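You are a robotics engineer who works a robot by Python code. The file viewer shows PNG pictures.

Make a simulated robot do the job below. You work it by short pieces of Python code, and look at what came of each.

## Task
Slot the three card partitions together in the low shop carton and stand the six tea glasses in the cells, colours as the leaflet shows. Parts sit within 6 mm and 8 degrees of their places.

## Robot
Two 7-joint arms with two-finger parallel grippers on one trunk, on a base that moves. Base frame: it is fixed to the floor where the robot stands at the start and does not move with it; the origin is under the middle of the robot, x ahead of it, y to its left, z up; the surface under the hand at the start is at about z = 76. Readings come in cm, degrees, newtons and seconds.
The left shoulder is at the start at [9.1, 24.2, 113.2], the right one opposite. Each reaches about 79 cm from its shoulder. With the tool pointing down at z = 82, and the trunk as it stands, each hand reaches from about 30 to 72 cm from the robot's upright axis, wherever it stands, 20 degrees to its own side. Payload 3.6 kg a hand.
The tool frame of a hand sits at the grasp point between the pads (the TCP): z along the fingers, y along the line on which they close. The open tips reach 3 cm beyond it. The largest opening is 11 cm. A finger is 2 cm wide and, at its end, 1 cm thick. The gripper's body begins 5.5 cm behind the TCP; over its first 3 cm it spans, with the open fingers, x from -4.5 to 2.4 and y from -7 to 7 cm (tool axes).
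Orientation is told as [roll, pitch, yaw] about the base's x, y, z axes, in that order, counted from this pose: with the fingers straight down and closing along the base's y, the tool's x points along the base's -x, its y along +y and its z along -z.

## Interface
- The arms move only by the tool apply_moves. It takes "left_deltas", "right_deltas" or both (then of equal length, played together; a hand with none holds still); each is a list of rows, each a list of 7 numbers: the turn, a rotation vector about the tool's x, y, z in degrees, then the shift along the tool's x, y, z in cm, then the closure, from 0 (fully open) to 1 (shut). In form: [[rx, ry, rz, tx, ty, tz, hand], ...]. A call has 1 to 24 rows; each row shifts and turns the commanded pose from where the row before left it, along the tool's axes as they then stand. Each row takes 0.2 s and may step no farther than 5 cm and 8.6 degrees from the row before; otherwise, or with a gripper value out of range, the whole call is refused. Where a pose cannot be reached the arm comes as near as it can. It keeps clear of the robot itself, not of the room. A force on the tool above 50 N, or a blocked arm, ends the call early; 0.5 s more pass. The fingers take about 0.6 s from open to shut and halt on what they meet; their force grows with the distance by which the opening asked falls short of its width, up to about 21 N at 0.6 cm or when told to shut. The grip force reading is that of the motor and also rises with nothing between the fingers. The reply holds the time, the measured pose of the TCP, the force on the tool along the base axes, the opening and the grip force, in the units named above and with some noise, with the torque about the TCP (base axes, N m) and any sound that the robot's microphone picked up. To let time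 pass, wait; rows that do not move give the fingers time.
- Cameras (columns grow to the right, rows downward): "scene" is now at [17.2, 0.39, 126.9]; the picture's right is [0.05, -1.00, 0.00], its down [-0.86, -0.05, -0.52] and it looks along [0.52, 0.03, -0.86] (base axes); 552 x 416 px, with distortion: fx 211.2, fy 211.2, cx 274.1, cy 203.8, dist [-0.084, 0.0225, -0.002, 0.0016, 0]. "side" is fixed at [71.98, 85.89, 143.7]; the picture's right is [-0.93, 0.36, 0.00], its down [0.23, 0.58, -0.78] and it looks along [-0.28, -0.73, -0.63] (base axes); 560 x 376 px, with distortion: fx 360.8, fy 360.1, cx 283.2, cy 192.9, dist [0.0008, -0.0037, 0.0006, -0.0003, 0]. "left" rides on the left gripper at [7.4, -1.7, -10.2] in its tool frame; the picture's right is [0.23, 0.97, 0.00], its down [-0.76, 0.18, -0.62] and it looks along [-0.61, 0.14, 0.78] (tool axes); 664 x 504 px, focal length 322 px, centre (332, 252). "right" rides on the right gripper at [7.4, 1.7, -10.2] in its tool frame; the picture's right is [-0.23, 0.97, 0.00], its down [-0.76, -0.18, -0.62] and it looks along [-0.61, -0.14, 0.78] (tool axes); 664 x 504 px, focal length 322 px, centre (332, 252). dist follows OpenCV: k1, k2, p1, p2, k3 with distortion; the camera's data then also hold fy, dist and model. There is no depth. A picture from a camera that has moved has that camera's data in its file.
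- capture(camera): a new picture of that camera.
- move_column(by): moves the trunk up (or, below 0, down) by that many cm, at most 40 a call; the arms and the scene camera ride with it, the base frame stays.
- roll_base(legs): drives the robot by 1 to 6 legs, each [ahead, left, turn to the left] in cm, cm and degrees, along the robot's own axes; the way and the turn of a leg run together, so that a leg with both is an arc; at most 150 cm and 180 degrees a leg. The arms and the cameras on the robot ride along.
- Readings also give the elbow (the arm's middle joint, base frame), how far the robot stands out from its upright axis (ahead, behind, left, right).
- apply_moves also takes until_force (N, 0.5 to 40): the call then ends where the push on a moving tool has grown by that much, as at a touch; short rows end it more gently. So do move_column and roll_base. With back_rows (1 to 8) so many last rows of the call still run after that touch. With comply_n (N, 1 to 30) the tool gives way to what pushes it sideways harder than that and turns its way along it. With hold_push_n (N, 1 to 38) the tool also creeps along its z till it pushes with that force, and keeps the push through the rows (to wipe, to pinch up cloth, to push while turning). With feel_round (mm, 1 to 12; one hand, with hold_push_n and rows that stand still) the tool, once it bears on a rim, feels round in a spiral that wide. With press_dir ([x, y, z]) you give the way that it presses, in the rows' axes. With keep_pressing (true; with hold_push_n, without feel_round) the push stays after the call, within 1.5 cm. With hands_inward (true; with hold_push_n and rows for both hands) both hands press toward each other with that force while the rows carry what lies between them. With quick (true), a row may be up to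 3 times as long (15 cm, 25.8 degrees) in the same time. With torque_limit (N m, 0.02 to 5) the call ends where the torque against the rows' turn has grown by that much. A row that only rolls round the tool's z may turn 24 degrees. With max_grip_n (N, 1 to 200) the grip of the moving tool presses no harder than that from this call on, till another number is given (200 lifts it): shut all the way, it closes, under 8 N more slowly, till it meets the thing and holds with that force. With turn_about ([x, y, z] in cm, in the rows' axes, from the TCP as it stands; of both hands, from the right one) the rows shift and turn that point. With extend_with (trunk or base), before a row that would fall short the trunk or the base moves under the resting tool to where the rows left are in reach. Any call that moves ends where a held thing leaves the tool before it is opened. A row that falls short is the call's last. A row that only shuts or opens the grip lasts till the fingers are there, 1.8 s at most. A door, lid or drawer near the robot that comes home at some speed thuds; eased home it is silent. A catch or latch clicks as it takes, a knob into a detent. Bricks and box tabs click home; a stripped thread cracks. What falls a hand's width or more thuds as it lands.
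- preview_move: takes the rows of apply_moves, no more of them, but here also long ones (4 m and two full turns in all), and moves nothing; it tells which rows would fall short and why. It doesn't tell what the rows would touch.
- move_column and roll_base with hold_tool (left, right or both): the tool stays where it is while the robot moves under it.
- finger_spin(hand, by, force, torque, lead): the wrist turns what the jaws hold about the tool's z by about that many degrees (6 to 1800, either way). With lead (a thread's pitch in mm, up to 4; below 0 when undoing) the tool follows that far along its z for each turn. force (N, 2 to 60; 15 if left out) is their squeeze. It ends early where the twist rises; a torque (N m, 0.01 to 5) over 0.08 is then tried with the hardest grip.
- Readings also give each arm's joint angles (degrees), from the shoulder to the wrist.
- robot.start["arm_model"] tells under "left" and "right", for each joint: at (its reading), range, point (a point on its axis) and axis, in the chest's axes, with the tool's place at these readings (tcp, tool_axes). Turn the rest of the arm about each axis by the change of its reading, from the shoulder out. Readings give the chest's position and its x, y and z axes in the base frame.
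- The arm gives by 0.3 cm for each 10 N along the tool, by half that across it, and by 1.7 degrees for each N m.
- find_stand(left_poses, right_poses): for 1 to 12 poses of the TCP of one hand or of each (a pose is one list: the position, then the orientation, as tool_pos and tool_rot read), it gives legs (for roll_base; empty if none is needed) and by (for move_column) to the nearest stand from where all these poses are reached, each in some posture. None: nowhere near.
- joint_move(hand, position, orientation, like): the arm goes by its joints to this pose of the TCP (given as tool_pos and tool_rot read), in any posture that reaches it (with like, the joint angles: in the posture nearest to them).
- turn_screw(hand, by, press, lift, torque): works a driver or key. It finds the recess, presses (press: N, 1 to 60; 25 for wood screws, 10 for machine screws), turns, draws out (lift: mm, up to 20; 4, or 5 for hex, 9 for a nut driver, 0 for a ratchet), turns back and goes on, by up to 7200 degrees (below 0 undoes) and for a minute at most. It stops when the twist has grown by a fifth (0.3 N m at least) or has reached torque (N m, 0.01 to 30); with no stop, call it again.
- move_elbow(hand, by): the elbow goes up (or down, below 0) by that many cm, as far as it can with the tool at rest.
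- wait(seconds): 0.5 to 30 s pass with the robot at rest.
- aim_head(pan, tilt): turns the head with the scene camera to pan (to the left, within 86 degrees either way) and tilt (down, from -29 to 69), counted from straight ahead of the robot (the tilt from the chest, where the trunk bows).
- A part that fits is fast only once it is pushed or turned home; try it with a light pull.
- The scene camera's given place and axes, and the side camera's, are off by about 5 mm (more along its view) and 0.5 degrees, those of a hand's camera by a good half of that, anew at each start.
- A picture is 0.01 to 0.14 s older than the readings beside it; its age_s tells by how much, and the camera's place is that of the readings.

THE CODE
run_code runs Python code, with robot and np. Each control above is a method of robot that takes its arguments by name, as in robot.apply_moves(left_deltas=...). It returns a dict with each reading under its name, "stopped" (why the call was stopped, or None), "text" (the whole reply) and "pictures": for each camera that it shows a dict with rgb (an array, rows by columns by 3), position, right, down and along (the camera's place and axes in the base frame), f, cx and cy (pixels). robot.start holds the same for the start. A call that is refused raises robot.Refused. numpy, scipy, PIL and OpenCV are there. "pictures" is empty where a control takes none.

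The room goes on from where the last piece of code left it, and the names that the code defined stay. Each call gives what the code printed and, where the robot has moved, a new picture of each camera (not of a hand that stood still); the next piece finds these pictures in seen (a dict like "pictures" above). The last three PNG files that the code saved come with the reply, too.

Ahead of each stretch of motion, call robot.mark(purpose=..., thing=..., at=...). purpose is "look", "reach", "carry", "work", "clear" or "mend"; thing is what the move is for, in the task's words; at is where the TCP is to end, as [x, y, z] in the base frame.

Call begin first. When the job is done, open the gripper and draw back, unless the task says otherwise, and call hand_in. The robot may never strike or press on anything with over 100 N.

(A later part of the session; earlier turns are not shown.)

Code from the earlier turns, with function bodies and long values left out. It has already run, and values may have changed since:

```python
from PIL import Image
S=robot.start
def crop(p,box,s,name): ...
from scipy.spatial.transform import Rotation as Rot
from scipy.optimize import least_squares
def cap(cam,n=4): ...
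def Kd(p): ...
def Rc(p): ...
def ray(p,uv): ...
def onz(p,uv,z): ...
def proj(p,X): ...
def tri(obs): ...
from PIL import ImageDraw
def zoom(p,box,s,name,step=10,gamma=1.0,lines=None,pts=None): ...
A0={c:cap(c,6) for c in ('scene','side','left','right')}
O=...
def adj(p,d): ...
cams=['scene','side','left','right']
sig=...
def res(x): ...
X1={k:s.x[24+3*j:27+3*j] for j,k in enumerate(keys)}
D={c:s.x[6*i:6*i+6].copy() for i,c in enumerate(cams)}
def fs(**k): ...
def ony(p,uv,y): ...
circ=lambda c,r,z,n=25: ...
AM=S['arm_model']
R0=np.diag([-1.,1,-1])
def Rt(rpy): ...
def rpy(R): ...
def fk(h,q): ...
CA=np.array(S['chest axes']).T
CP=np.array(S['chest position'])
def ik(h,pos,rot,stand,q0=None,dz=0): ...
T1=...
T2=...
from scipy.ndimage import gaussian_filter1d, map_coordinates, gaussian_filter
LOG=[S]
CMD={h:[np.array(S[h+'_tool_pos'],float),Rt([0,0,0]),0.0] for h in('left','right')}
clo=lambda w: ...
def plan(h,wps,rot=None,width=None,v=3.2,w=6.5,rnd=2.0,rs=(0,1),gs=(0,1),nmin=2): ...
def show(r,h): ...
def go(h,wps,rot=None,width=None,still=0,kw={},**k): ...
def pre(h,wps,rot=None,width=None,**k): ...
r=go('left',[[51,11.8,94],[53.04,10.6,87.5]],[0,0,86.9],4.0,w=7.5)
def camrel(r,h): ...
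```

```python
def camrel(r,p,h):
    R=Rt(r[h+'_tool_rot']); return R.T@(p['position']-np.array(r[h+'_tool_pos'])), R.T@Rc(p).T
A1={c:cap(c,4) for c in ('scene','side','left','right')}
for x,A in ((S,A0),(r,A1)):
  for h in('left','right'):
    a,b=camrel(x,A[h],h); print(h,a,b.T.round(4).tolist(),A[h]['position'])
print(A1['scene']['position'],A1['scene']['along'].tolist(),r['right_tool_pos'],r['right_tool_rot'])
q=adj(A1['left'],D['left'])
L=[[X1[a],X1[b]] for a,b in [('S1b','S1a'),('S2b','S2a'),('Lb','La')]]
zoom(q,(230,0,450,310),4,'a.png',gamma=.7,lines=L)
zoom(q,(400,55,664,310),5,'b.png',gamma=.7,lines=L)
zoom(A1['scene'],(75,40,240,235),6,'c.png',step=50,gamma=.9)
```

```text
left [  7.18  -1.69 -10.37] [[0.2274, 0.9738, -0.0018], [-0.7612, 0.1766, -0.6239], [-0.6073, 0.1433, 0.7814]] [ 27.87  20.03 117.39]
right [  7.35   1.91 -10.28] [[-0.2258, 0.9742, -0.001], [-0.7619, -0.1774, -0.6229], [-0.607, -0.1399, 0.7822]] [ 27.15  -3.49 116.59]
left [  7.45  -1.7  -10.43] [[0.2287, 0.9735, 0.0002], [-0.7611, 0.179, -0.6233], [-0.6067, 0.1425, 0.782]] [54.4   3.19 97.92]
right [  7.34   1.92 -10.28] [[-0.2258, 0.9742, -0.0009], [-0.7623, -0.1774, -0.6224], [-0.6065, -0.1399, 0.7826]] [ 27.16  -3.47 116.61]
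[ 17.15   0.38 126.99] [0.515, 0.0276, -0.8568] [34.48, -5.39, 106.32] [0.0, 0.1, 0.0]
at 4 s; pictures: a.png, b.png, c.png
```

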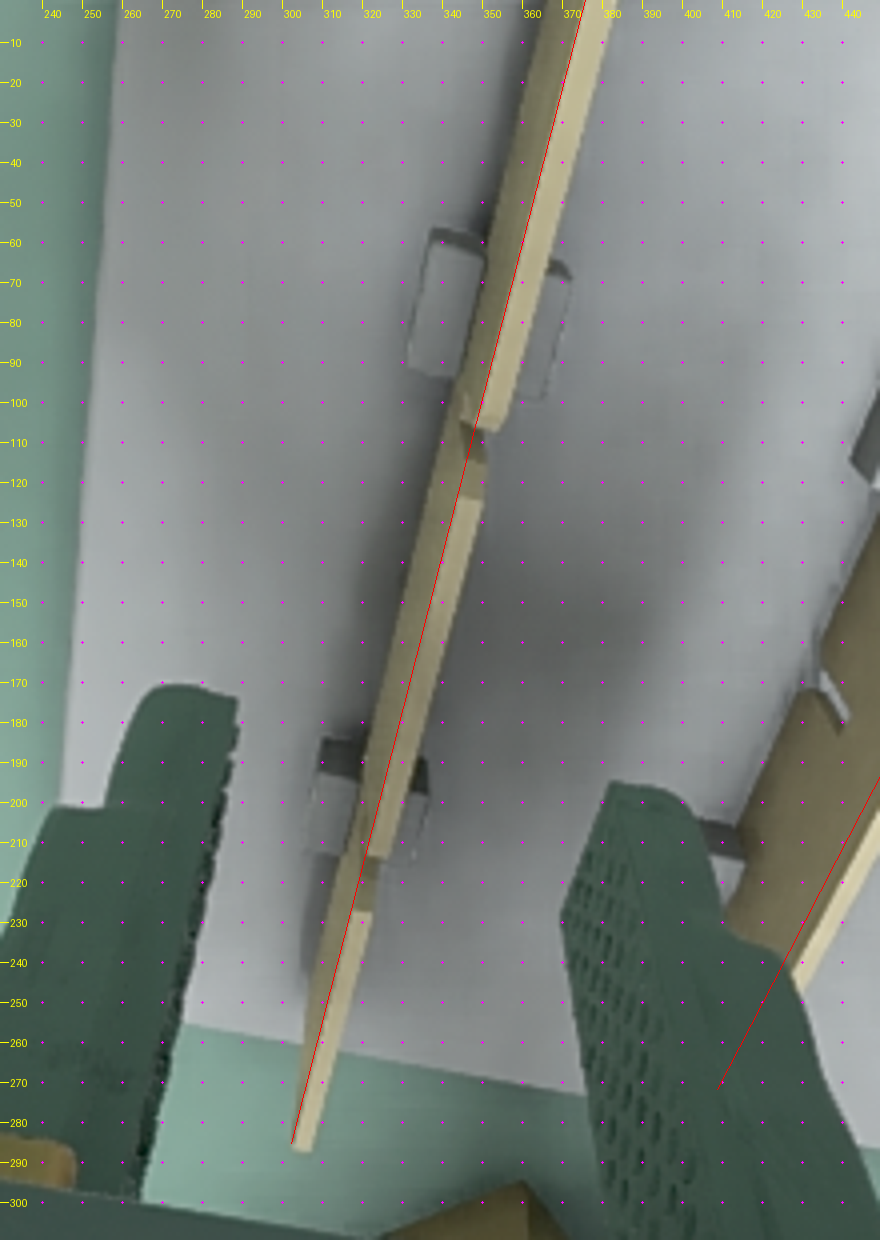

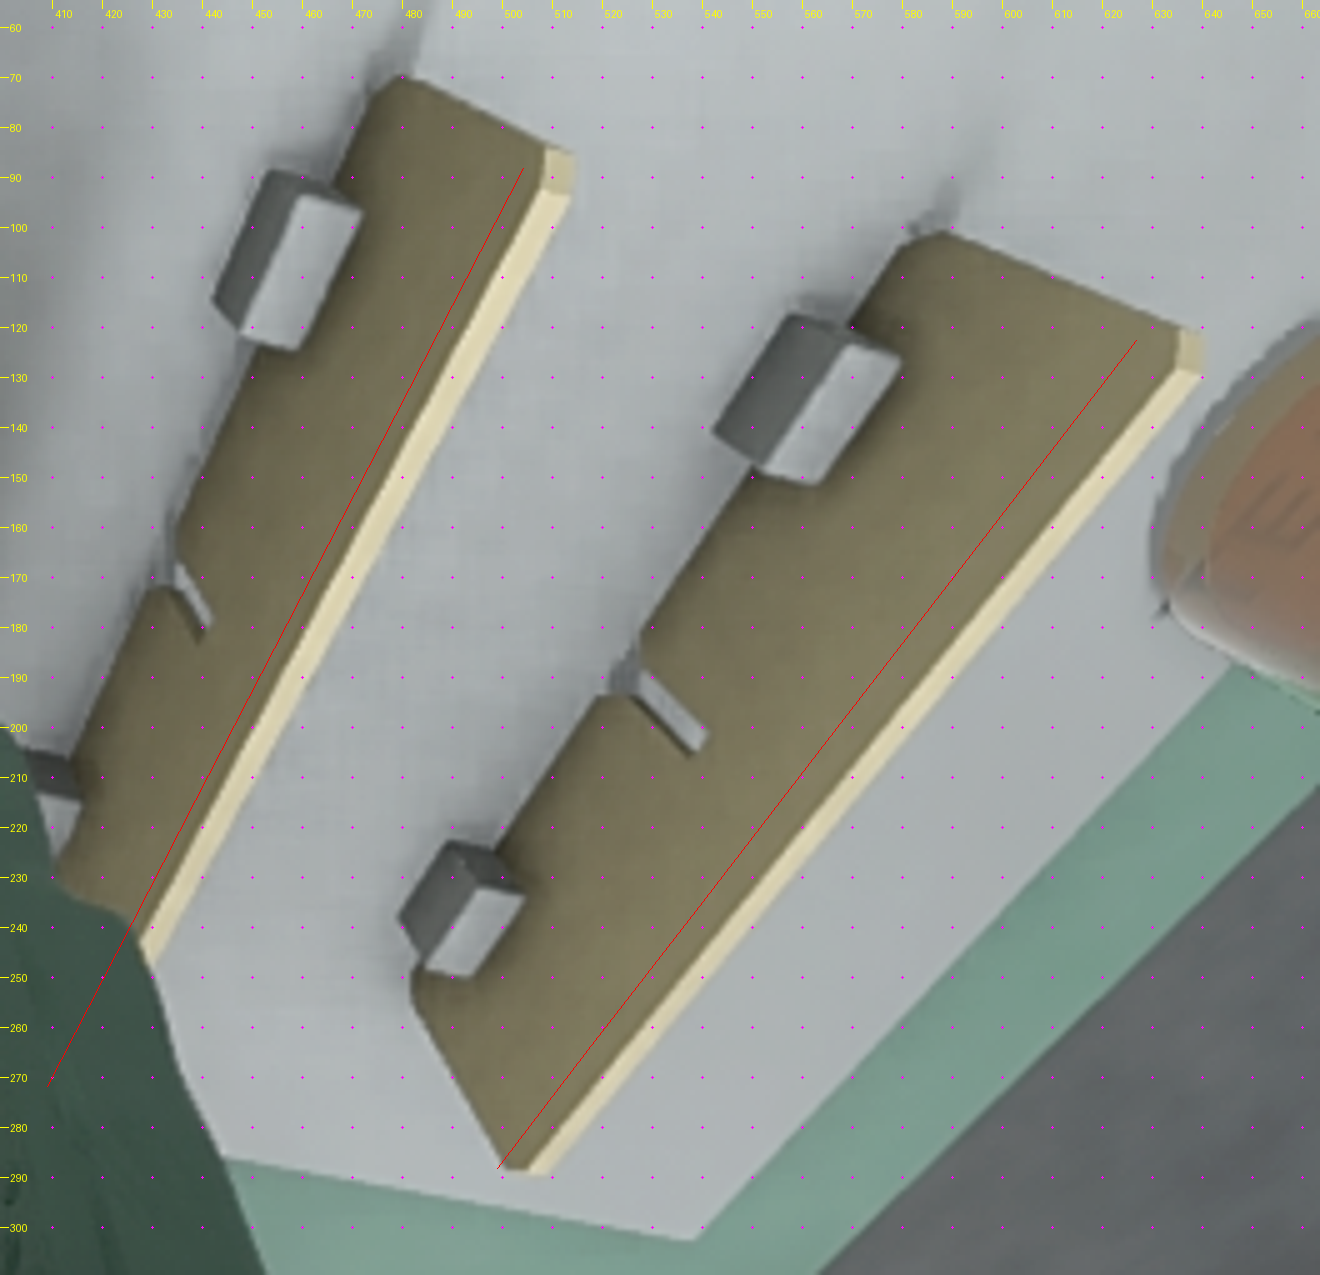

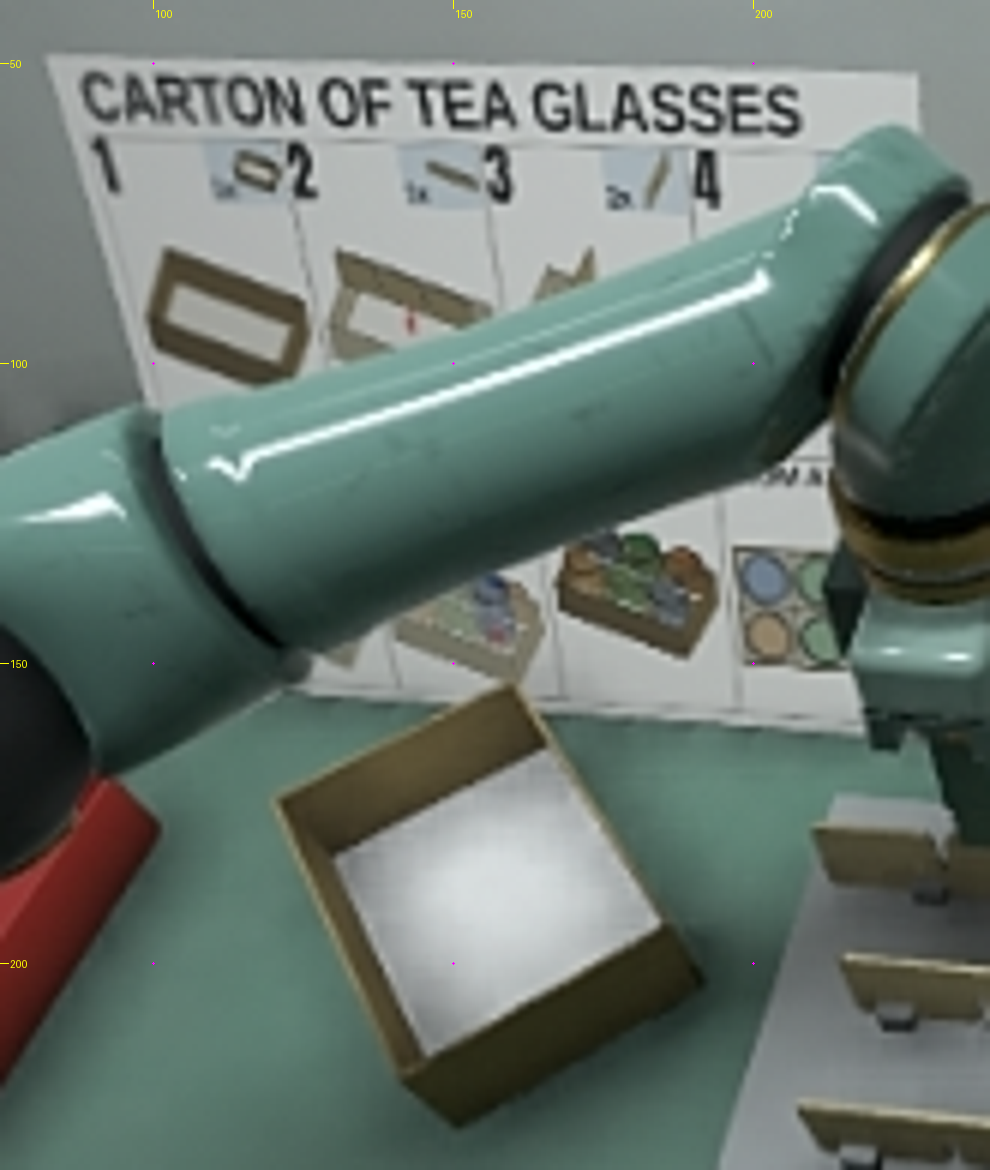

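```python
PV={};PR={}
def par(n,v,s):
    PV[n]=np.atleast_1d(np.array(v,float)).copy();PR[n]=(PV[n].copy(),np.broadcast_to(np.array(s,float),PV[n].shape).copy())
for c in cams: par('m_'+c,np.zeros(6),np.array(sig[c])*1.2); PV['m_'+c]=D[c].copy()
par('card',[18.3,12.1,4.5,.36,.3,.55,2.3,.3,3.15],[.5,.5,.5,.1,.15,.2,.3,.15,.2]) # Llong,Lshort,H,t,chamfer,slot w,slot d,slot chamfer,slot pos
par('box',[19.2,12.8,4.9,.3,.3],[.5,.5,.5,.1,.15])
par('fing',[1.0,3.0,0.0],[.1,.15,.1])
par('glass',[2.75,2.7,7.7,.25],[.3,.4,.6,.1])
def posepar(n,x,y,z,yaw,s=(1,1,.5,1.5,.1,3)): par(n,[x,y,z,0,0,yaw],s)
posepar('L0',53.04,10.6,76.4,86.9);posepar('S20',46.03,10.98,76.4,86.9);posepar('S10',39.03,11.34,76.4,86.9)
posepar('C0',50.8,36.03,76.1,40.9,(1,1,.5,.03,.03,3))
for k in('B1','B2','B3','B4'): par(k,X1[k],2)
def nomR(sg):
    al=np.array([-.6067,.1413*sg,.7822]);al/=np.linalg.norm(al);ri=np.array([.1413*sg,.6067,0]);ri/=np.linalg.norm(ri);return np.stack([ri,np.cross(al,ri),al],1)
NOM={'left':(np.array([7.4,-1.7,-10.2]),nomR(1)),'right':(np.array([7.4,1.7,-10.2]),nomR(-1))}
def prof(kind,V):
    LL,LS,H,t,c,sw,sd,sc,sp=V['card']
    if kind=='L':
        a=LL/2;P=[(-a+c,0),(a-c,0),(a,c),(a,H-c),(a-c,H)]
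        for s in(sp,-sp): P+=[(s+sw/2+sc,H),(s+sw/2,H-sc),(s+sw/2,H-sd),(s-sw/2,H-sd),(s-sw/2,H-sc),(s-sw/2-sc,H)]
        P+=[(-a+c,H),(-a,H-c),(-a,c)]
    else:
        a=LS/2;P=[(-a+c,0),(-sw/2-sc,0),(-sw/2,sc),(-sw/2,sd),(sw/2,sd),(sw/2,sc),(sw/2+sc,0),(a-c,0),(a,c),(a,H-c),(a-c,H),(-a+c,H),(-a,H-c),(-a,c)]
    return np.array(P),t
def verts(kind,V):
    if kind in'LS':
        P,t=prof(kind,V);n=len(P);return np.r_[np.c_[P[:,0],np.full(n,-t/2),P[:,1]],np.c_[P[:,0],np.full(n,t/2),P[:,1]]]
    if kind=='C':
        l,w,h,t,f=V['box'];sq=np.array([[-1,-1],[1,-1],[1,1],[-1,1.]]);o=sq*[l/2,w/2];i=sq*[l/2-t,w/2-t]
        return np.r_[np.c_[o,[0]*4],np.c_[o,[h]*4],np.c_[i,[h]*4],np.c_[i,[f]*4]]
def faces(kind):
    if kind in'LS':
        n=20 if kind=='L' else 14
        return [list(range(n)),list(range(2*n-1,n-1,-1))]+[[i,i+n,(i+1)%n+n,(i+1)%n] for i in range(n)]
    F=[[3,2,1,0],[12,13,14,15]]
    for k in(0,4,8): F+=[[k+i,k+(i+1)%4,k+4+(i+1)%4,k+4+i] for i in range(4)]
    return F
SH={}
def addshot(n,p,cam,w=None,s=None):
    SH[n]=dict(p=p,cam=cam,w=w)
    par('e_'+n,np.zeros(6),s if s is not None else ([.05]*3+[.05]*3 if cam in NOM else [.01]*6))
def camof(n,V=PV): s=SH[n];return adj(adj(s['p'],V['e_'+n]),V['m_'+s['cam']])
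def toolof(n,V=PV):
    s=SH[n];q=adj(s['p'],V['e_'+n]);m,Rm=NOM[s['cam']];R=Rc(q).T@Rm.T;return q['position']-R@m,R
def objT(o,n,V=PV):
    x=V[o];R=Rot.from_euler('xyz',x[3:],degrees=True).as_matrix();t=x[:3]
    if o.endswith('h'):
        tp,tR=toolof(SH[n].get('hand',n),V);tR=tR@R0; return tp+tR@t,tR@R
    return t,R
def wv(o,n,V=PV):
    t,R=objT(o,n,V);return verts(o[0],V)@R.T+t
def fingpt(n,sx,sy,V=PV):
    tp,tR=toolof(n,V);f=V['fing'];return tp+tR@np.array([sx*f[0],sy*(SH[n]['w']/2+f[2]),f[1]])
PT=[];ED={}
def pt(n,o,i,j,uv,s=.5): PT.append((n,o,i,j,np.array(uv,float),s))
def ptX(n,o,i,j,V,ch):
    if o=='F': return fingpt(n,i,j,V)
    if o[0]=='B': return V[o]
    if (o,n) not in ch: ch[o,n]=wv(o,n,V)
    W=ch[o,n];return (W[i]+W[j])/2
def resid(V,shots=None,detail=False):
    C={};ch={};out={}
    for n in SH:
        if shots is None or n in shots: C[n]=camof(n,V)
    grp={}
    for n,o,i,j,uv,s in PT:
        if n in C: grp.setdefault(n,[]).append((ptX(n,o,i,j,V,ch),uv,s))
    for n,g in grp.items():
        e=proj(C[n],[a[0] for a in g])-np.array([a[1] for a in g]); out[n,'pts']=e if detail else (e/np.array([a[2] for a in g])[:,None]).ravel()
    for (n,o),E in ED.items():
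        if n not in C or len(E['uv'])==0: continue
        if o[0]=='G': X=gpts(o,n,V,E)
        else:
            W=wv(o,n,V);X=W[E['i']]*(1-E['t'][:,None])+W[E['j']]*E['t'][:,None]
        e=((proj(C[n],X)-E['uv'])*E['n']).sum(1); out[n,o]=e if detail else e/E['s']
    return out
def solve(free=None,shots=None,verbose=True):
    free=list(PV) if free is None else free; sz=np.cumsum([0]+[len(PV[k]) for k in free])
    def f(x):
        V=dict(PV);V.update({k:x[sz[i]:sz[i+1]] for i,k in enumerate(free)})
        d=np.concatenate(list(resid(V,shots).values())); d=np.sign(d)*np.sqrt(4*np.log1p(d*d/4))
        return np.concatenate([d]+[(V[k]-PR[k][0])/PR[k][1] for k in free])
    s=least_squares(f,np.concatenate([PV[k] for k in free]),x_scale=np.concatenate([np.minimum(PR[k][1],.3) for k in free]),max_nfev=15)
    sd=np.sqrt(np.diag(np.linalg.inv(s.jac.T@s.jac)))
    for i,k in enumerate(free):
        PV[k]=s.x[sz[i]:sz[i+1]].copy()
        if verbose is True and k[0] not in'eB' or (verbose not in(True,False) and k in verbose): print(k,PV[k],'+-',sd[sz[i]:sz[i+1]])
    if verbose: print('cost',round(s.cost,1),len(s.fun))
for c in cams: addshot(c+'0',A0[c],c,11.0)
addshot('left1',A1['left'],'left',4.1);addshot('scene1',A1['scene'],'scene')
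mp={'C1':('C0',4,4),'C2':('C0',7,7),'C3':('C0',6,6),'C4':('C0',5,5),'C1b':('C0',0,0),'C2b':('C0',3,3),'S1a':('S10',9,24),'S1b':('S10',12,25),'S2a':('S20',9,24),'S2b':('S20',12,25),'La':('L0',3,24),'Lb':('L0',18,37)}
for k,o in O.items():
    for c,uv in o.items(): pt(c+'0',*(mp.get(k,(k,0,0))),uv,.7 if k in mp or k=='B1' else 1.2)
for a in [('L0',16,36,(351.25,106.5)),('L0',11,31,(347.25,124)),('L0',10,30,(323.75,213.5)),('L0',5,25,(320.25,227.25)),('L0',4,24,(305,287.25)),
 ('S20',11,25,(511,93.2)),('S20',12,26,(511.5,84.5)),('S20',13,13,(479.9,69.1)),('S20',0,0,(473.9,73.1)),('S20',4,4,(439.9,183.1)),('S20',3,3,(442.1,178.5)),
 ('S10',11,25,(637.6,128.9)),('S10',12,26,(637.9,120.4)),('S10',10,24,(506.9,288.9)),('S10',9,9,(500.9,288.1)),('S10',13,13,(588.3,100.3)),('S10',0,0,(579.9,103.5)),('S10',1,1,(527.5,181.1)),('S10',6,6,(518.7,193.7)),('S10',3,3,(541.3,201.3)),('S10',4,4,(537.7,206.1)),('S10',8,8,(481.9,255.1)),
 ('B2',0,0,(538.5,302.9)),('C0',0,0,(360,294.75)),('F',1,-1,(289,174)),('F',1,1,(382,194.75)),('F',-1,1,(369.5,228.5))]: pt('left1',*a,s=.6 if a[0]!='F' else 1)
for a in [('F',1,-1,(207.7,157)),('F',1,1,(452.8,209.8)),('F',-1,1,(434.8,242))]: pt('left0',*a,s=1)
import time;t0=time.time()
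solve(verbose=False);solve();print(time.time()-t0)
d=resid(PV,detail=True);print(d['left1','pts'].T,d['left0','pts'].T,PV['e_left0'],PV['e_left1'])
```

```text
m_scene [ 0.1  -0.49  0.78  0.36  0.3   0.09] +- [0.28 0.3  0.31 0.31 0.29 0.23]
m_side [-0.07  0.04  0.16 -0.03  0.09 -0.02] +- [0.36 0.38 0.49 0.22 0.21 0.29]
m_left [-0.02 -0.08  0.2   0.02  0.03 -0.15] +- [0.05 0.09 0.13 0.14 0.13 0.15]
m_right [ 0.19  0.02 -0.08 -0.05 -0.09  0.29] +- [0.16 0.16 0.21 0.21 0.2  0.18]
card [18.36 12.16  4.56  0.29  0.32  0.36  2.26  0.28  3.11] +- [0.11 0.06 0.08 0.07 0.02 0.04 0.06 0.03 0.03]
box [19.01 12.77  4.98  0.3   0.3 ] +- [0.13 0.07 0.12 0.1  0.15]
fing [0.97 3.09 0.09] +- [0.02 0.12 0.04]
glass [2.75 2.7  7.7  0.25] +- [0.3 0.4 0.6 0.1]
L0 [52.99 10.67 76.77  0.03 -0.   86.95] +- [0.13 0.07 0.16 1.49 0.1  0.23]
S20 [45.95 10.99 76.81  0.09  0.02 86.84] +- [0.08 0.07 0.15 0.69 0.1  0.31]
S10 [38.95 11.35 76.85  0.46  0.04 86.78] +- [0.09 0.07 0.15 0.75 0.09 0.23]
C0 [50.81 35.86 76.1   0.   -0.   40.86] +- [0.09 0.1  0.16 0.03 0.03 0.25]
cost 26.5 271
2.8261613845825195
[[ 0.45 -0.54 -0.    0.26 -0.01 -0.16  0.28 -0.68  0.45 -0.16  0.12 -0.13  0.05 -0.05 -0.2  -1.09  0.21  0.1   1.22 -0.19  0.04 -0.37 -0.15  0.37
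   0.26  0.49  0.16]
 [-0.86  1.01  0.62 -0.54 -0.29  0.   -0.3  -0.43  0.82  0.41 -0.06 -0.25 -0.33  0.37  0.73 -0.64  0.43  0.85 -0.34  0.04 -0.15 -0.18  0.09  0.03
   0.47 -0.14  0.53]] [[ 0.3  -0.07 -0.29  0.09 -0.03 -0.48 -0.11 -0.3   0.48  1.2   0.   -0.67  0.17 -0.54 -0.04]
 [ 0.2  -0.12  0.42  0.19 -0.19 -0.49 -0.38 -0.51  0.3  -0.04  0.19 -0.52 -0.04 -0.08  0.02]] [-0.   -0.03 -0.02  0.02  0.   -0.  ] [-0.03 -0.01  0.   -0.01 -0.01 -0.01]
at 4 s; pictures: none, as the robot has not moved
```

```python
def inpoly(P,poly):
    x,y=P[:,0],P[:,1];ins=np.zeros(len(P),bool)
    for a,b in zip(poly,np.roll(poly,-1,0)):
        if abs(a[1]-b[1])<1e-12: continue
        ins^=((a[1]>y)!=(b[1]>y))&(x<(b[0]-a[0])*(y-a[1])/(b[1]-a[1])+a[0])
    return ins
def fnorm(P):
    n=np.cross(P-P.mean(0),np.roll(P,-1,0)-P.mean(0)).sum(0);return n/np.linalg.norm(n)
def visible(o,X,polys):
    vis=np.ones(len(X),bool);d=X-o;L=np.linalg.norm(d,axis=1)
    for P in polys:
        n=fnorm(P);den=d@n;den[np.abs(den)<1e-9]=1e-9;t=((P[0]-o)@n)/den;m=(t>0)&(t<1-.03/L)
        if m.any():
            k=[i for i in range(3) if i!=np.argmax(abs(n))];H=o+d[m]*t[m,None];idx=np.where(m)[0];vis[idx[inpoly(H[:,k],P[:,k])]]=False
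    return vis
def boxpolys(lo,hi,t,R):
    c=np.array([[x,y,z] for x in(lo[0],hi[0]) for y in(lo[1],hi[1]) for z in(lo[2],hi[2])])@R.T+t
    return [c[f] for f in([0,1,3,2],[4,5,7,6],[0,1,5,4],[2,3,7,6],[0,2,6,4],[1,3,7,5])]
def handpolys(n):
    if SH[n]['cam'] not in NOM: return []
    t,R=toolof(n);w=SH[n]['w']/2
    return boxpolys([-1.2,w-.08,0],[1.2,w+1.4,3.25],t,R)+boxpolys([-1.2,-w-1.4,0],[1.2,-w+.08,3.25],t,R)+boxpolys([-1.3,w-.08,-6],[1.3,w+1.9,.8],t,R)+boxpolys([-1.3,-w-1.9,-6],[1.3,-w+.08,.8],t,R)+boxpolys([-4,-7,-9],[2.6,7,-5.0],t,R)
def search(p,uv,nr,rad,thr):
    im=p['rgb'].astype(float);tg=np.c_[-nr[:,1],nr[:,0]];R=float(np.max(rad));s=np.arange(-R-1,R+1.01,.25)
    Pp=uv[:,None,None,:]+s[None,:,None,None]*nr[:,None,None,:]+np.array([-1.5,-.5,.5,1.5])[None,None,:,None]*tg[:,None,None,:]
    I=np.stack([map_coordinates(im[...,k],[Pp[...,1],Pp[...,0]],order=1,mode='nearest').mean(2) for k in range(3)],-1)
    g=np.linalg.norm(gaussian_filter1d(I,2.0,axis=1,order=1,mode='nearest'),axis=2)*4
    out=np.full(len(uv),np.nan)
    for k in range(len(uv)):
        a=g[k];c=np.where((a[1:-1]>a[:-2])&(a[1:-1]>=a[2:])&(abs(s[1:-1])<=rad[k])&(a[1:-1]>thr))[0]+1
        if len(c):
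            i=c[np.argmax(a[c])];out[k]=s[i]+.25*.5*(a[i-1]-a[i+1])/(a[i-1]-2*a[i]+a[i+1])
    return out
def edges(n,objs,rad=2.0,mask=[],thr=10,sep=2.2,skip=()):
    c=camof(n);o=c['position'];polys=handpolys(n);al=[];H,Wd=c['rgb'].shape[:2]
    for ob in objs:
        W=wv(ob,n);polys+=[W[f] for f in faces(ob[0])]
    for ob in objs:
        W=wv(ob,n);es=set()
        for f in faces(ob[0]):
            if fnorm(W[f])@(o-W[f[0]])>0: es|={tuple(sorted(e)) for e in zip(f,f[1:]+f[:1])}
        for i,j in es:
            if min((W[[i,j]]-o)@c['along'])<1: continue
            a,b=proj(c,W[[i,j]]);ln=np.linalg.norm(a-b);m=int(min(max(ln,2),600));t=(np.arange(m)+.5)/m;X=W[i]*(1-t[:,None])+W[j]*t[:,None]
            uv=proj(c,X);tg=proj(c,X+(W[j]-W[i])*1e-3)-uv;tg/=np.linalg.norm(tg,axis=1)[:,None]
            v=visible(o,X,polys)&(uv[:,0]>3)&(uv[:,0]<Wd-4)&(uv[:,1]>3)&(uv[:,1]<H-4)
            if v.any(): al.append((ob,i,j,t,uv,np.c_[tg[:,1],-tg[:,0]],v,ln))
    from scipy.spatial import cKDTree
    for ob in objs:
        if ob in skip: continue
        E={k:[] for k in('i','j','t','uv','n','s')}
        for k,(b,i,j,t,uv,nr,v,ln) in enumerate(al):
            if b!=ob or ln<5: continue
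            dd=cKDTree(np.vstack([a[4][a[6]] for kk,a in enumerate(al) if kk!=k])).query(uv)[0]
            ok=v&(dd>sep)&(np.arange(len(t))%3==1)
            for mk in mask: ok&=~inpoly(uv,np.array(mk,float))
            if not ok.any(): continue
            off=search(c,uv[ok],nr[ok],np.minimum(rad,dd[ok]*.5),thr);g=~np.isnan(off)
            if g.sum()<.5*len(g): continue
            m=g.sum();E['i']+=[i]*m;E['j']+=[j]*m;E['t']+=list(t[ok][g]);E['uv']+=list(uv[ok][g]+off[g,None]*nr[ok][g]);E['n']+=list(nr[ok][g]);E['s']+=[np.sqrt(.25**2+m*.13**2)]*m
        ED[n,ob]={k:np.array(x) for k,x in E.items()}
    SH[n]['vis']=np.vstack([a[4][a[6]] for a in al])
def over(n,box,s,name,gamma=.8):
    c=camof(n);zoom(c,box,s,name,step=20,gamma=gamma);im=Image.open(name);d=ImageDraw.Draw(im)
    for u,v in SH[n]['vis'][::2]:
        x,y=(u+.5-box[0])*s,(v+.5-box[1])*s;d.rectangle([x-.5,y-.5,x+.5,y+.5],fill=(255,0,0))
    im.save(name)
def rms(shots=None):
    print({k[0]+':'+k[1]:(len(v),round(float(np.sqrt((v**2).mean())),2)) for k,v in resid(PV,shots,True).items()})
ALL0=['L0','S10','S20','C0']
JOBS={'left0':dict(objs=ALL0),'right0':dict(objs=ALL0),'left1':dict(objs=ALL0),'side0':dict(objs=['C0']),'scene1':dict(objs=['C0'])}
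for it in range(3):
    for n,k in JOBS.items(): edges(n,**k)
    solve(verbose=(it==2))
rms()
for n,k in JOBS.items(): edges(n,**k)
over('left1',(280,0,664,320),3,'a.png');over('left0',(150,55,470,310),4,'b.png')
tp,tR=toolof('left1');print('tool',tp,rpy(tR))
```

```text
m_scene [ 0.13 -0.78  0.81  0.19  0.25  0.12] +- [0.22 0.24 0.27 0.25 0.23 0.19]
m_side [-0.13  0.02  0.54 -0.01  0.12  0.08] +- [0.32 0.32 0.3  0.19 0.19 0.21]
m_left [-0.02 -0.13  0.27 -0.09  0.05 -0.17] +- [0.04 0.08 0.12 0.1  0.11 0.12]
m_right [ 0.18  0.04 -0.14 -0.11 -0.19  0.38] +- [0.13 0.13 0.16 0.13 0.14 0.13]
card [18.23 12.04  4.53  0.31  0.3   0.42  2.29  0.28  3.11] +- [0.07 0.04 0.02 0.   0.01 0.01 0.04 0.02 0.02]
box [19.01 12.78  5.12  0.27  0.42] +- [0.08 0.04 0.06 0.01 0.07]
fing [0.97 3.11 0.07] +- [0.02 0.12 0.03]
glass [2.75 2.7  7.7  0.25] +- [0.3 0.4 0.6 0.1]
L0 [52.98 10.61 76.88  0.18 -0.   86.86] +- [0.05 0.06 0.14 0.16 0.09 0.13]
S20 [46.02 10.98 76.86  0.11  0.01 86.76] +- [0.05 0.06 0.13 0.13 0.09 0.14]
S10 [39.08 11.35 76.9  -0.    0.03 86.86] +- [0.06 0.06 0.13 0.13 0.08 0.14]
C0 [50.86 35.8  76.12 -0.   -0.   40.62] +- [0.07 0.07 0.14 0.03 0.03 0.13]
cost 152.3 1580
{'scene0:pts': (13, 0.23), 'side0:pts': (14, 0.3), 'left0:pts': (15, 0.45), 'right0:pts': (8, 0.63), 'left1:pts': (27, 0.68), 'left0:L0': (28, 0.08), 'left0:S10': (99, 0.09), 'left0:S20': (70, 0.62), 'left0:C0': (132, 0.07), 'right0:L0': (13, 0.18), 'right0:S10': (102, 0.24), 'right0:S20': (49, 0.66), 'right0:C0': (103, 0.09), 'left1:L0': (258, 0.26), 'left1:S10': (204, 0.46), 'left1:S20': (131, 0.12), 'side0:C0': (77, 0.4), 'scene1:C0': (43, 0.2)}
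tool [53.12 10.68 87.68] [-0.01  0.06 87.  ]
at 4 s; pictures: a.png, b.png
```

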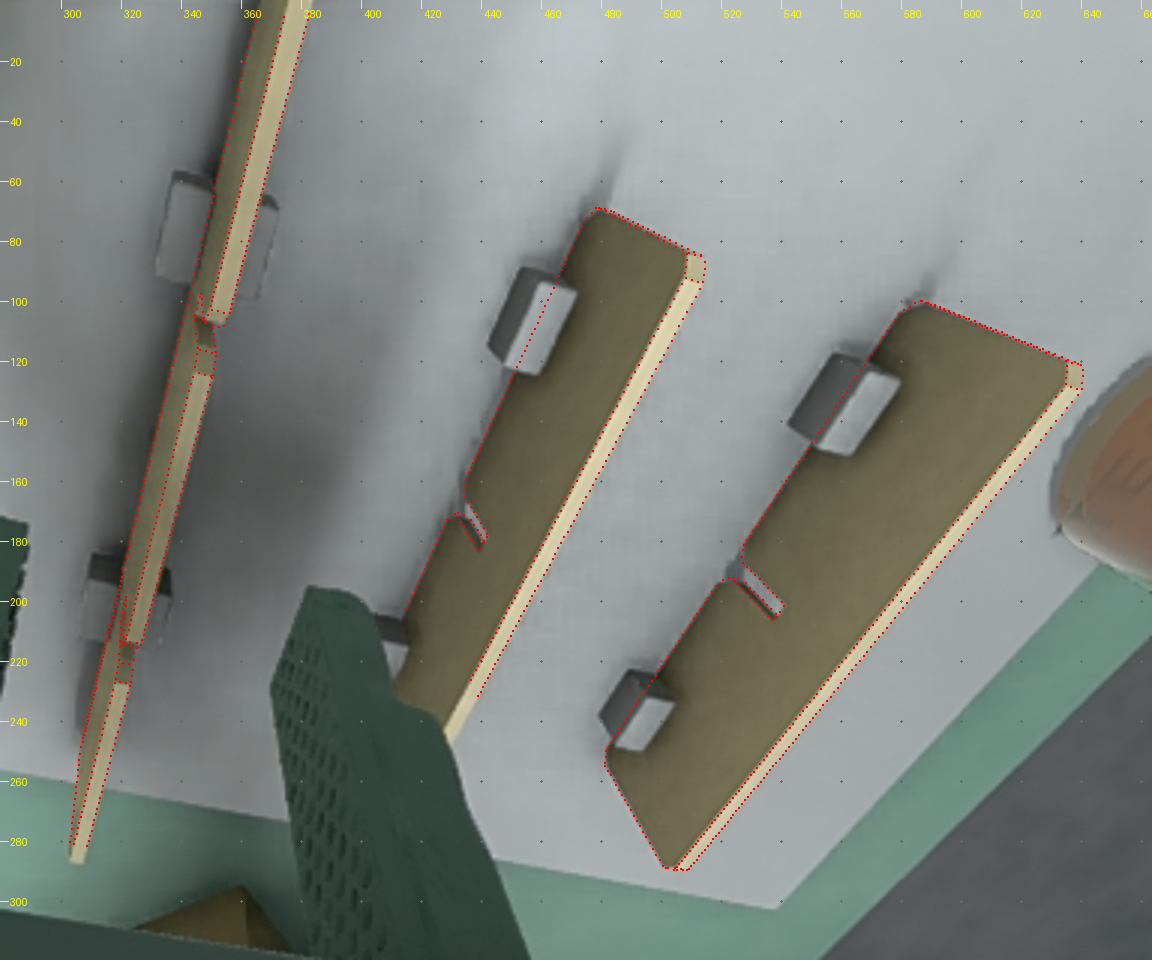

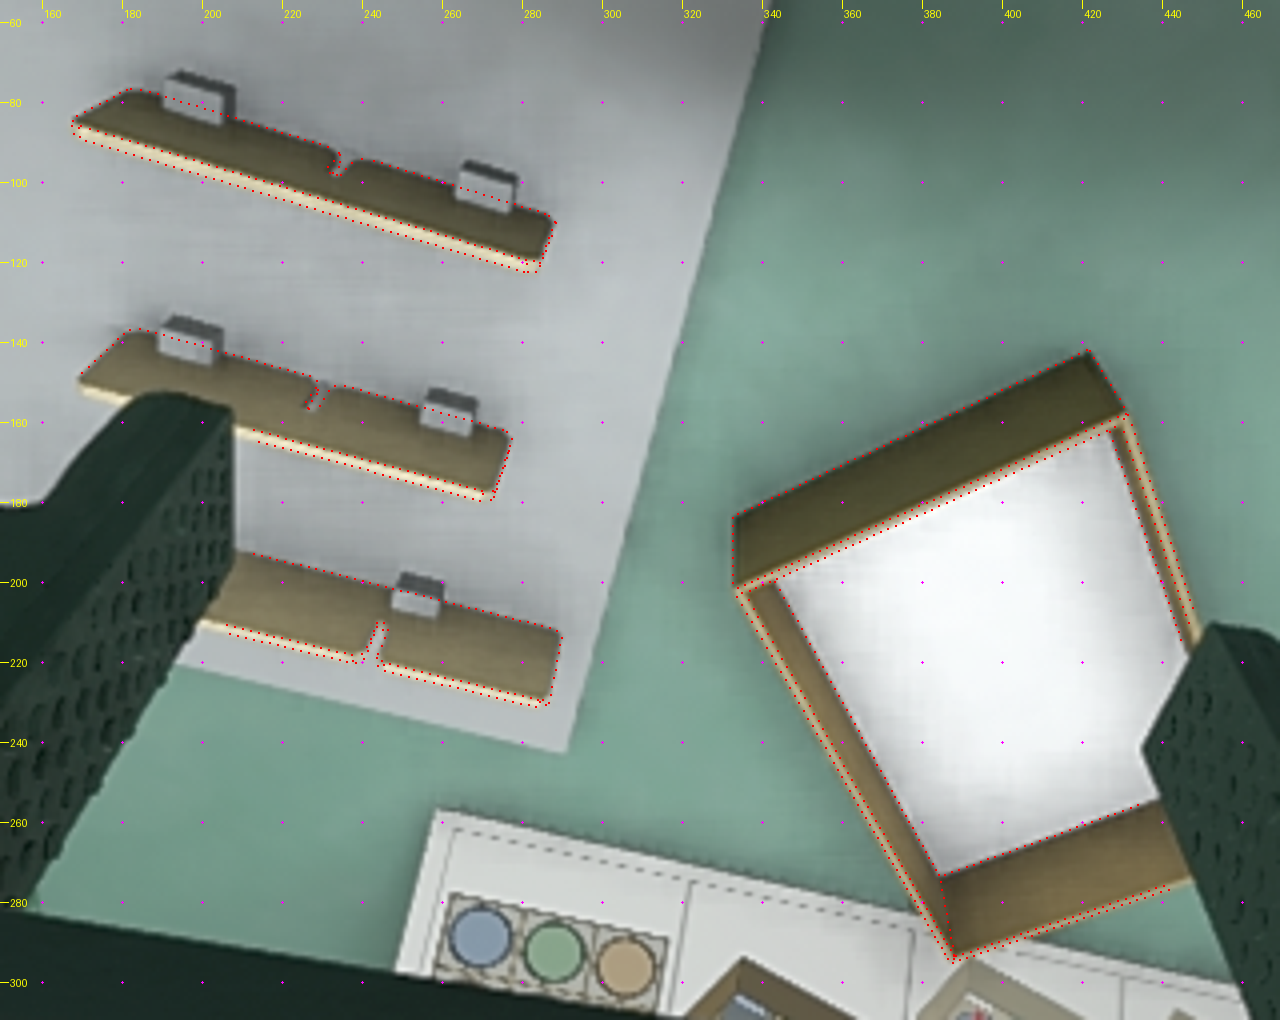

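```python
OFF={}
def setoff(h,n):
    tp,tR=toolof(n);OFF[h]=(CMD[h][0]-tp,CMD[h][1]@tR.T);print('tool(model)',tp,rpy(tR),'off',OFF[h][0],np.degrees(Rot.from_matrix(OFF[h][1]).as_rotvec()))
def gom(h,wps,rot=None,width=None,**k):
    o,Ro=OFF[h]
    return go(h,np.atleast_2d(np.array(wps,float))+o,None if rot is None else Ro@(Rt(rot) if np.ndim(rot)==1 else rot),width,**k)
def grip(h,width,n=1,**kw):
    g=clo(width);r=robot.apply_moves(**{h+'_deltas':[[0]*6+[g]]*n},**kw);CMD[h][2]=g;LOG.append(r);show(r,h);return r
setoff('left','left1')
robot.mark(purpose='reach',thing='long card partition',at=[52.98,10.61,81.8])
r=gom('left',[52.98,10.61,82.0],[0,0,86.85],2.0,v=1.6)
r=grip('left',0,2,max_grip_n=16)
addshot('left2',cap('left'),'left',r['left_width'])
JOBS['left2']=dict(objs=ALL0)
for it in range(2):
    edges('left2',ALL0,rad=3);solve(['e_left2'],['left2'],['e_left2'])
edges('left2',ALL0);rms(['left2']);setoff('left','left2')
over('left2',(280,0,664,340),3,'a.png')
```

```text
tool(model) [53.12 10.68 87.68] [-0.01  0.06 87.  ] off [-0.08 -0.08 -0.18] [ 0.06  0.   -0.1 ]
5 rows; cmd [52.9  10.53 81.82] [ 0.01 -0.06 86.75]
t 5.9 stopped: None | pos [52.91, 10.38, 82.06] rot [0.1, 0.0, 86.9] F [0.2, 0.3, -0.2] M [-0.01, -0.01, 0.02] w 1.94 gf 0.1 q [80.1, 24.4, -81.5, 87.3, -143.5, 107.4, -65.6] elbow [36.83, 34.16, 102.81] chest [7.23, -0.03, 113.46]
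    ["left joints allow a turn about the tool's z of: [120.0, -250.0]"]
t 7.0 stopped: None | pos [52.9, 10.37, 82.07] rot [0.1, 0.0, 86.9] F [0.6, -0.8, 2.0] M [0.0, -0.03, 0.03] w 0.23 gf 18.8 q [80.1, 24.4, -81.5, 87.3, -143.5, 107.4, -65.6] elbow [36.83, 34.16, 102.81] chest [7.23, -0.03, 113.46]
    ['left_mean force: [0.07, -0.18, 0.62]', 'right_mean force: [0.06, -0.22, -0.11]', "left joints allow a turn about the tool's z of: [120.0, -250.0]"]
e_left2 [-0.09 -0.03 -0.08 -0.03  0.13 -0.04] +- [0.01 0.02 0.02 0.05 0.04 0.04]
cost 75.0 151
e_left2 [-0.15 -0.01 -0.19  0.01  0.06 -0.06] +- [0.01 0.02 0.02 0.04 0.04 0.04]
cost 81.0 211
{'left2:L0': (65, 0.13), 'left2:S10': (65, 0.32), 'left2:S20': (72, 0.47)}
tool(model) [53.28 10.4  82.2 ] [ 0.12 -0.   87.1 ] off [-0.38  0.13 -0.39] [ 0.05 -0.11 -0.36]
at 7 s; pictures: scene, left, side, a.png
```

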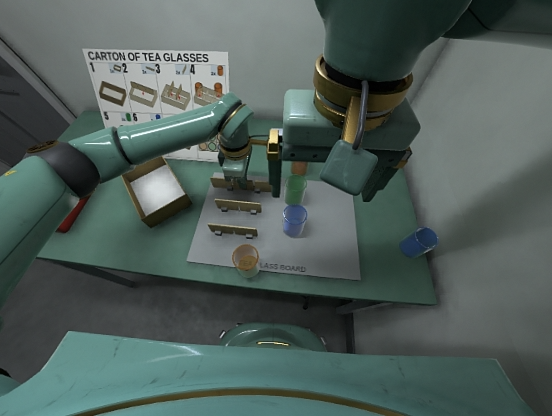

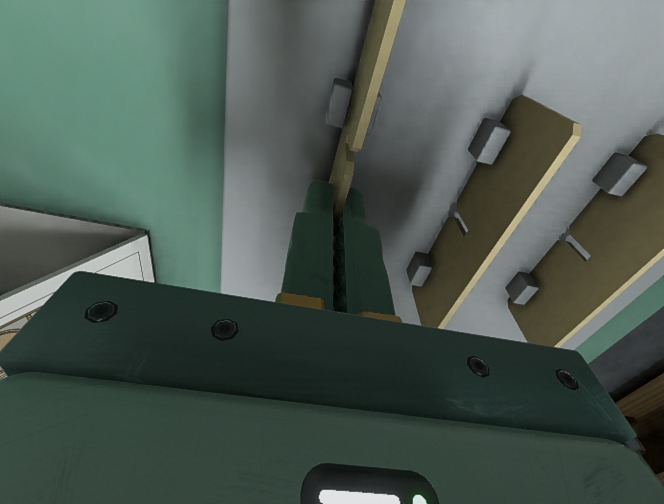

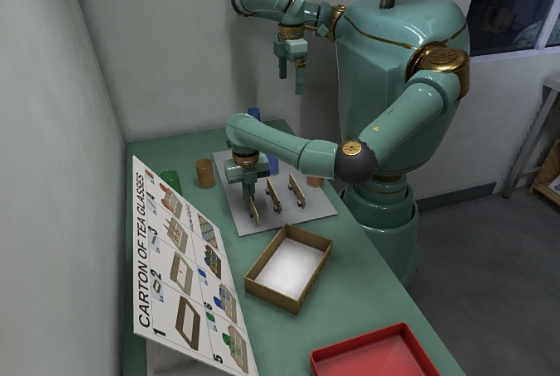

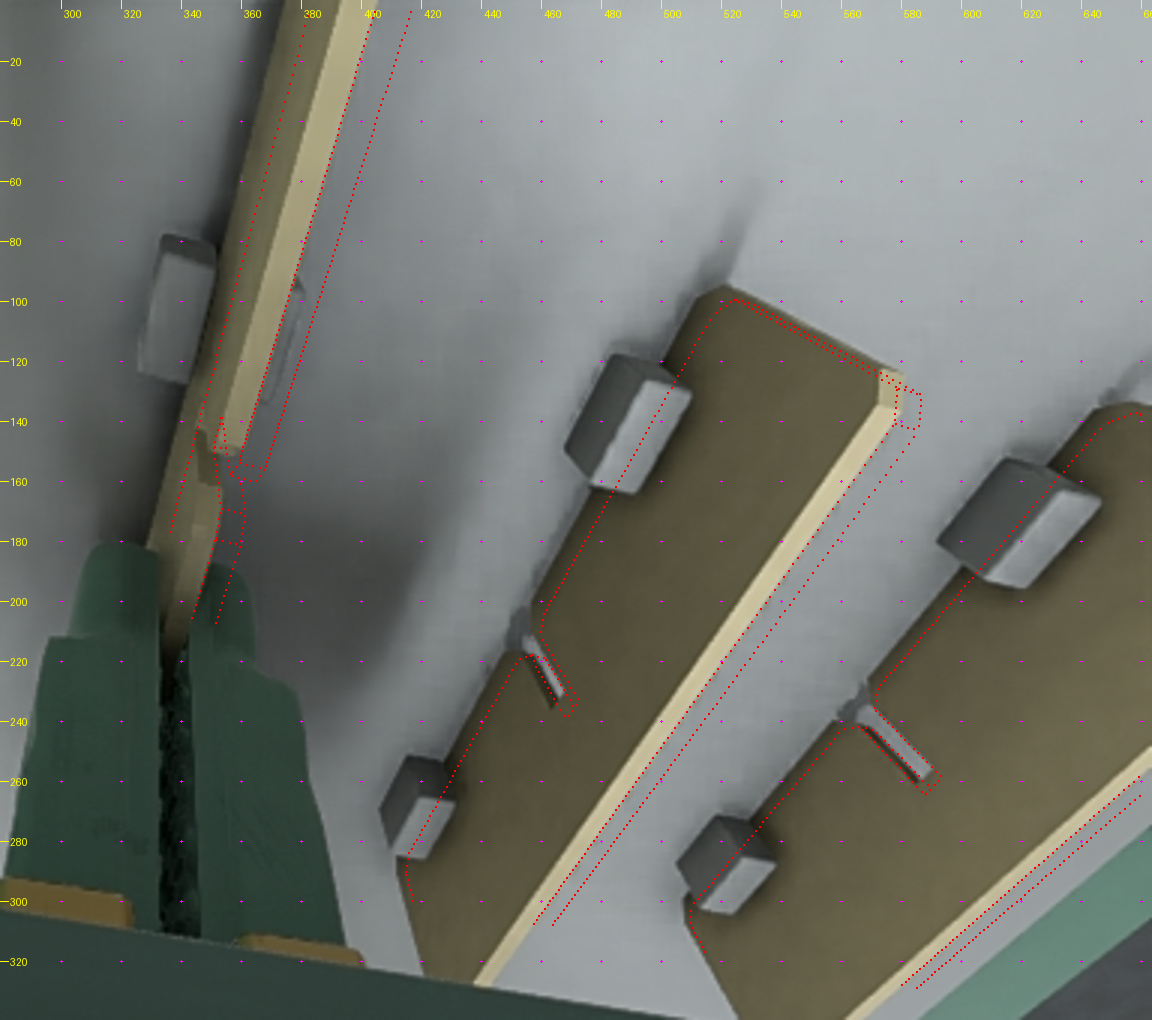

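```python
def fromcmd(p,h,c):
    q=dict(p);m,Rm=NOM[h];q['given']=(p['position'].copy(),Rc(p).copy()) if 'given' not in p else p['given'];N=c[1]@Rm
    q['position']=c[0]+c[1]@m;q['right'],q['down'],q['along']=N[:,0],N[:,1],N[:,2];return q
par('o_left',[.1,0,.12,0,0.03,0.03],[.06,.06,.06,.06,.06,.06]);par('o_right',[.05,.07,.02,0,0.03,0],[.09]*6)
def rawcam(n,V):
    s=SH[n];p=s['p']
    if s.get('o'):
        o=V[s['o']];R=Rot.from_rotvec(np.radians(o[3:])).as_matrix();p=dict(p);p['position']=p['position']+o[:3]
        for k in('right','down','along'):p[k]=R@p[k]
    return adj(p,V['e_'+n])
def camof(n,V=PV): return adj(rawcam(n,V),V['m_'+SH[n]['cam']])
def toolof(n,V=PV):
    q=rawcam(n,V);m,Rm=NOM[SH[n]['cam']];R=Rc(q).T@Rm.T;return q['position']-R@m,R
ON={'left':'o_left','right':'o_right'}
def handshot(n,h,w,s=[.06]*3+[.08]*3):
    addshot(n,fromcmd(cap(h),h,CMD[h]),h,w,s);SH[n]['o']=ON[h]
    g=SH[n]['p']['given'];print(n,'given cam - cmd cam',g[0]-SH[n]['p']['position'],np.degrees(Rot.from_matrix(g[1].T@Rc(SH[n]['p'])).as_rotvec()))
for n,h,c in [('left0','left',(np.array([35.0,21.67,107.03]),Rt([0,0,0]))),('left1','left',(np.array([53.04,10.6,87.5]),Rt([0,0,86.9]))),('left2','left',CMD['left']),('right0','right',CMD['right'])]:
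    SH[n]['p']=fromcmd(SH[n]['p'],h,c);SH[n]['o']='o_'+h;par('e_'+n,np.zeros(6),[.06]*3+[.08]*3)
    g=SH[n]['p']['given'];print(n,g[0]-SH[n]['p']['position'],np.degrees(Rot.from_matrix(g[1].T@Rc(SH[n]['p'])).as_rotvec()))
for k in [k for k in ED if k[0]=='left2']: del ED[k]
z=lambda x,y:(280+x/3-.5,y/3-.5)
for a in [('S20',13,13,z(727,283)),('S20',12,12,z(880,369)),('S20',25,25,z(901,412)),('S20',4,4,z(553,707)),('S10',4,4,z(919,785)),('S10',3,3,z(934,772)),('S10',0,0,z(1093,410))]: pt('left2',*a,s=1)
solve(verbose=False)
JOBS['left2']=dict(objs=ALL0,skip=['L0'])
for it in range(2):
    for n,k in JOBS.items(): edges(n,**k)
    solve(verbose=(it==1))
rms();print([PV['e_left%d'%i] for i in range(3)]);setoff('left','left2')
edges('left2',**JOBS['left2']);over('left2',(280,0,664,340),3,'a.png')
```

```text
left0 [0.27 0.06 0.16] [-0.08  0.05  0.13]
left1 [0.06 0.07 0.22] [-0.07  0.    0.11]
left2 [ 0.27 -0.02  0.25] [-0.04  0.1   0.27]
right0 [0.13 0.21 0.06] [0.06 0.09 0.06]
m_scene [ 0.22 -0.64  0.64  0.21  0.22  0.12] +- [0.22 0.24 0.27 0.25 0.23 0.19]
m_side [-0.14  0.13  0.03 -0.02  0.15  0.04] +- [0.33 0.32 0.31 0.19 0.19 0.21]
m_left [-0.05 -0.09  0.22 -0.1   0.17 -0.24] +- [0.04 0.08 0.12 0.1  0.13 0.13]
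m_right [ 0.14  0.01 -0.21 -0.05 -0.07  0.33] +- [0.15 0.15 0.18 0.15 0.16 0.15]
card [18.34 12.09  4.57  0.31  0.31  0.42  2.32  0.29  3.13] +- [0.07 0.04 0.02 0.   0.01 0.01 0.02 0.02 0.02]
box [19.15 12.86  5.14  0.27  0.42] +- [0.08 0.04 0.06 0.01 0.07]
fing [0.96 3.04 0.07] +- [0.02 0.12 0.03]
glass [2.75 2.7  7.7  0.25] +- [0.3 0.4 0.6 0.1]
L0 [52.99 10.6  76.66  0.19 -0.01 86.88] +- [0.08 0.09 0.14 0.17 0.09 0.14]
S20 [46.   10.97 76.65  0.   -0.01 86.78] +- [0.08 0.08 0.13 0.13 0.08 0.14]
S10 [39.02 11.34 76.69 -0.02  0.02 86.86] +- [0.08 0.08 0.13 0.13 0.08 0.14]
C0 [50.86 35.95 75.92 -0.   -0.   40.66] +- [0.1  0.1  0.14 0.03 0.03 0.14]
o_left [ 0.09 -0.01  0.11 -0.01  0.04  0.05] +- [0.06 0.06 0.06 0.05 0.06 0.06]
o_right [ 0.05  0.09  0.03  0.02  0.02 -0.03] +- [0.09 0.09 0.09 0.09 0.09 0.09]
cost 195.3 1956
{'scene0:pts': (13, 0.24), 'side0:pts': (14, 0.3), 'left0:pts': (15, 0.46), 'right0:pts': (8, 0.71), 'left1:pts': (27, 0.71), 'left2:pts': (7, 1.05), 'left0:L0': (28, 0.09), 'left0:S10': (99, 0.1), 'left0:S20': (67, 0.64), 'left0:C0': (130, 0.07), 'right0:L0': (12, 0.19), 'right0:S10': (103, 0.28), 'right0:S20': (50, 0.66), 'right0:C0': (104, 0.23), 'left1:L0': (256, 0.26), 'left1:S10': (200, 0.36), 'left1:S20': (130, 0.1), 'side0:C0': (77, 0.39), 'scene1:C0': (43, 0.19), 'left2:S10': (146, 0.14), 'left2:S20': (208, 0.48)}
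[array([ 0.  , -0.01, -0.02,  0.01,  0.01, -0.03]), array([-0.01, -0.02,  0.07,  0.05, -0.1 , -0.01]), array([ 0.01,  0.  , -0.05, -0.05,  0.12,  0.01])]
tool(model) [52.95 10.5  81.97] [ 0.15 -0.08 86.86] off [-0.05  0.04 -0.15] [-0.03 -0.14 -0.11]
at 7 s; pictures: a.png
```

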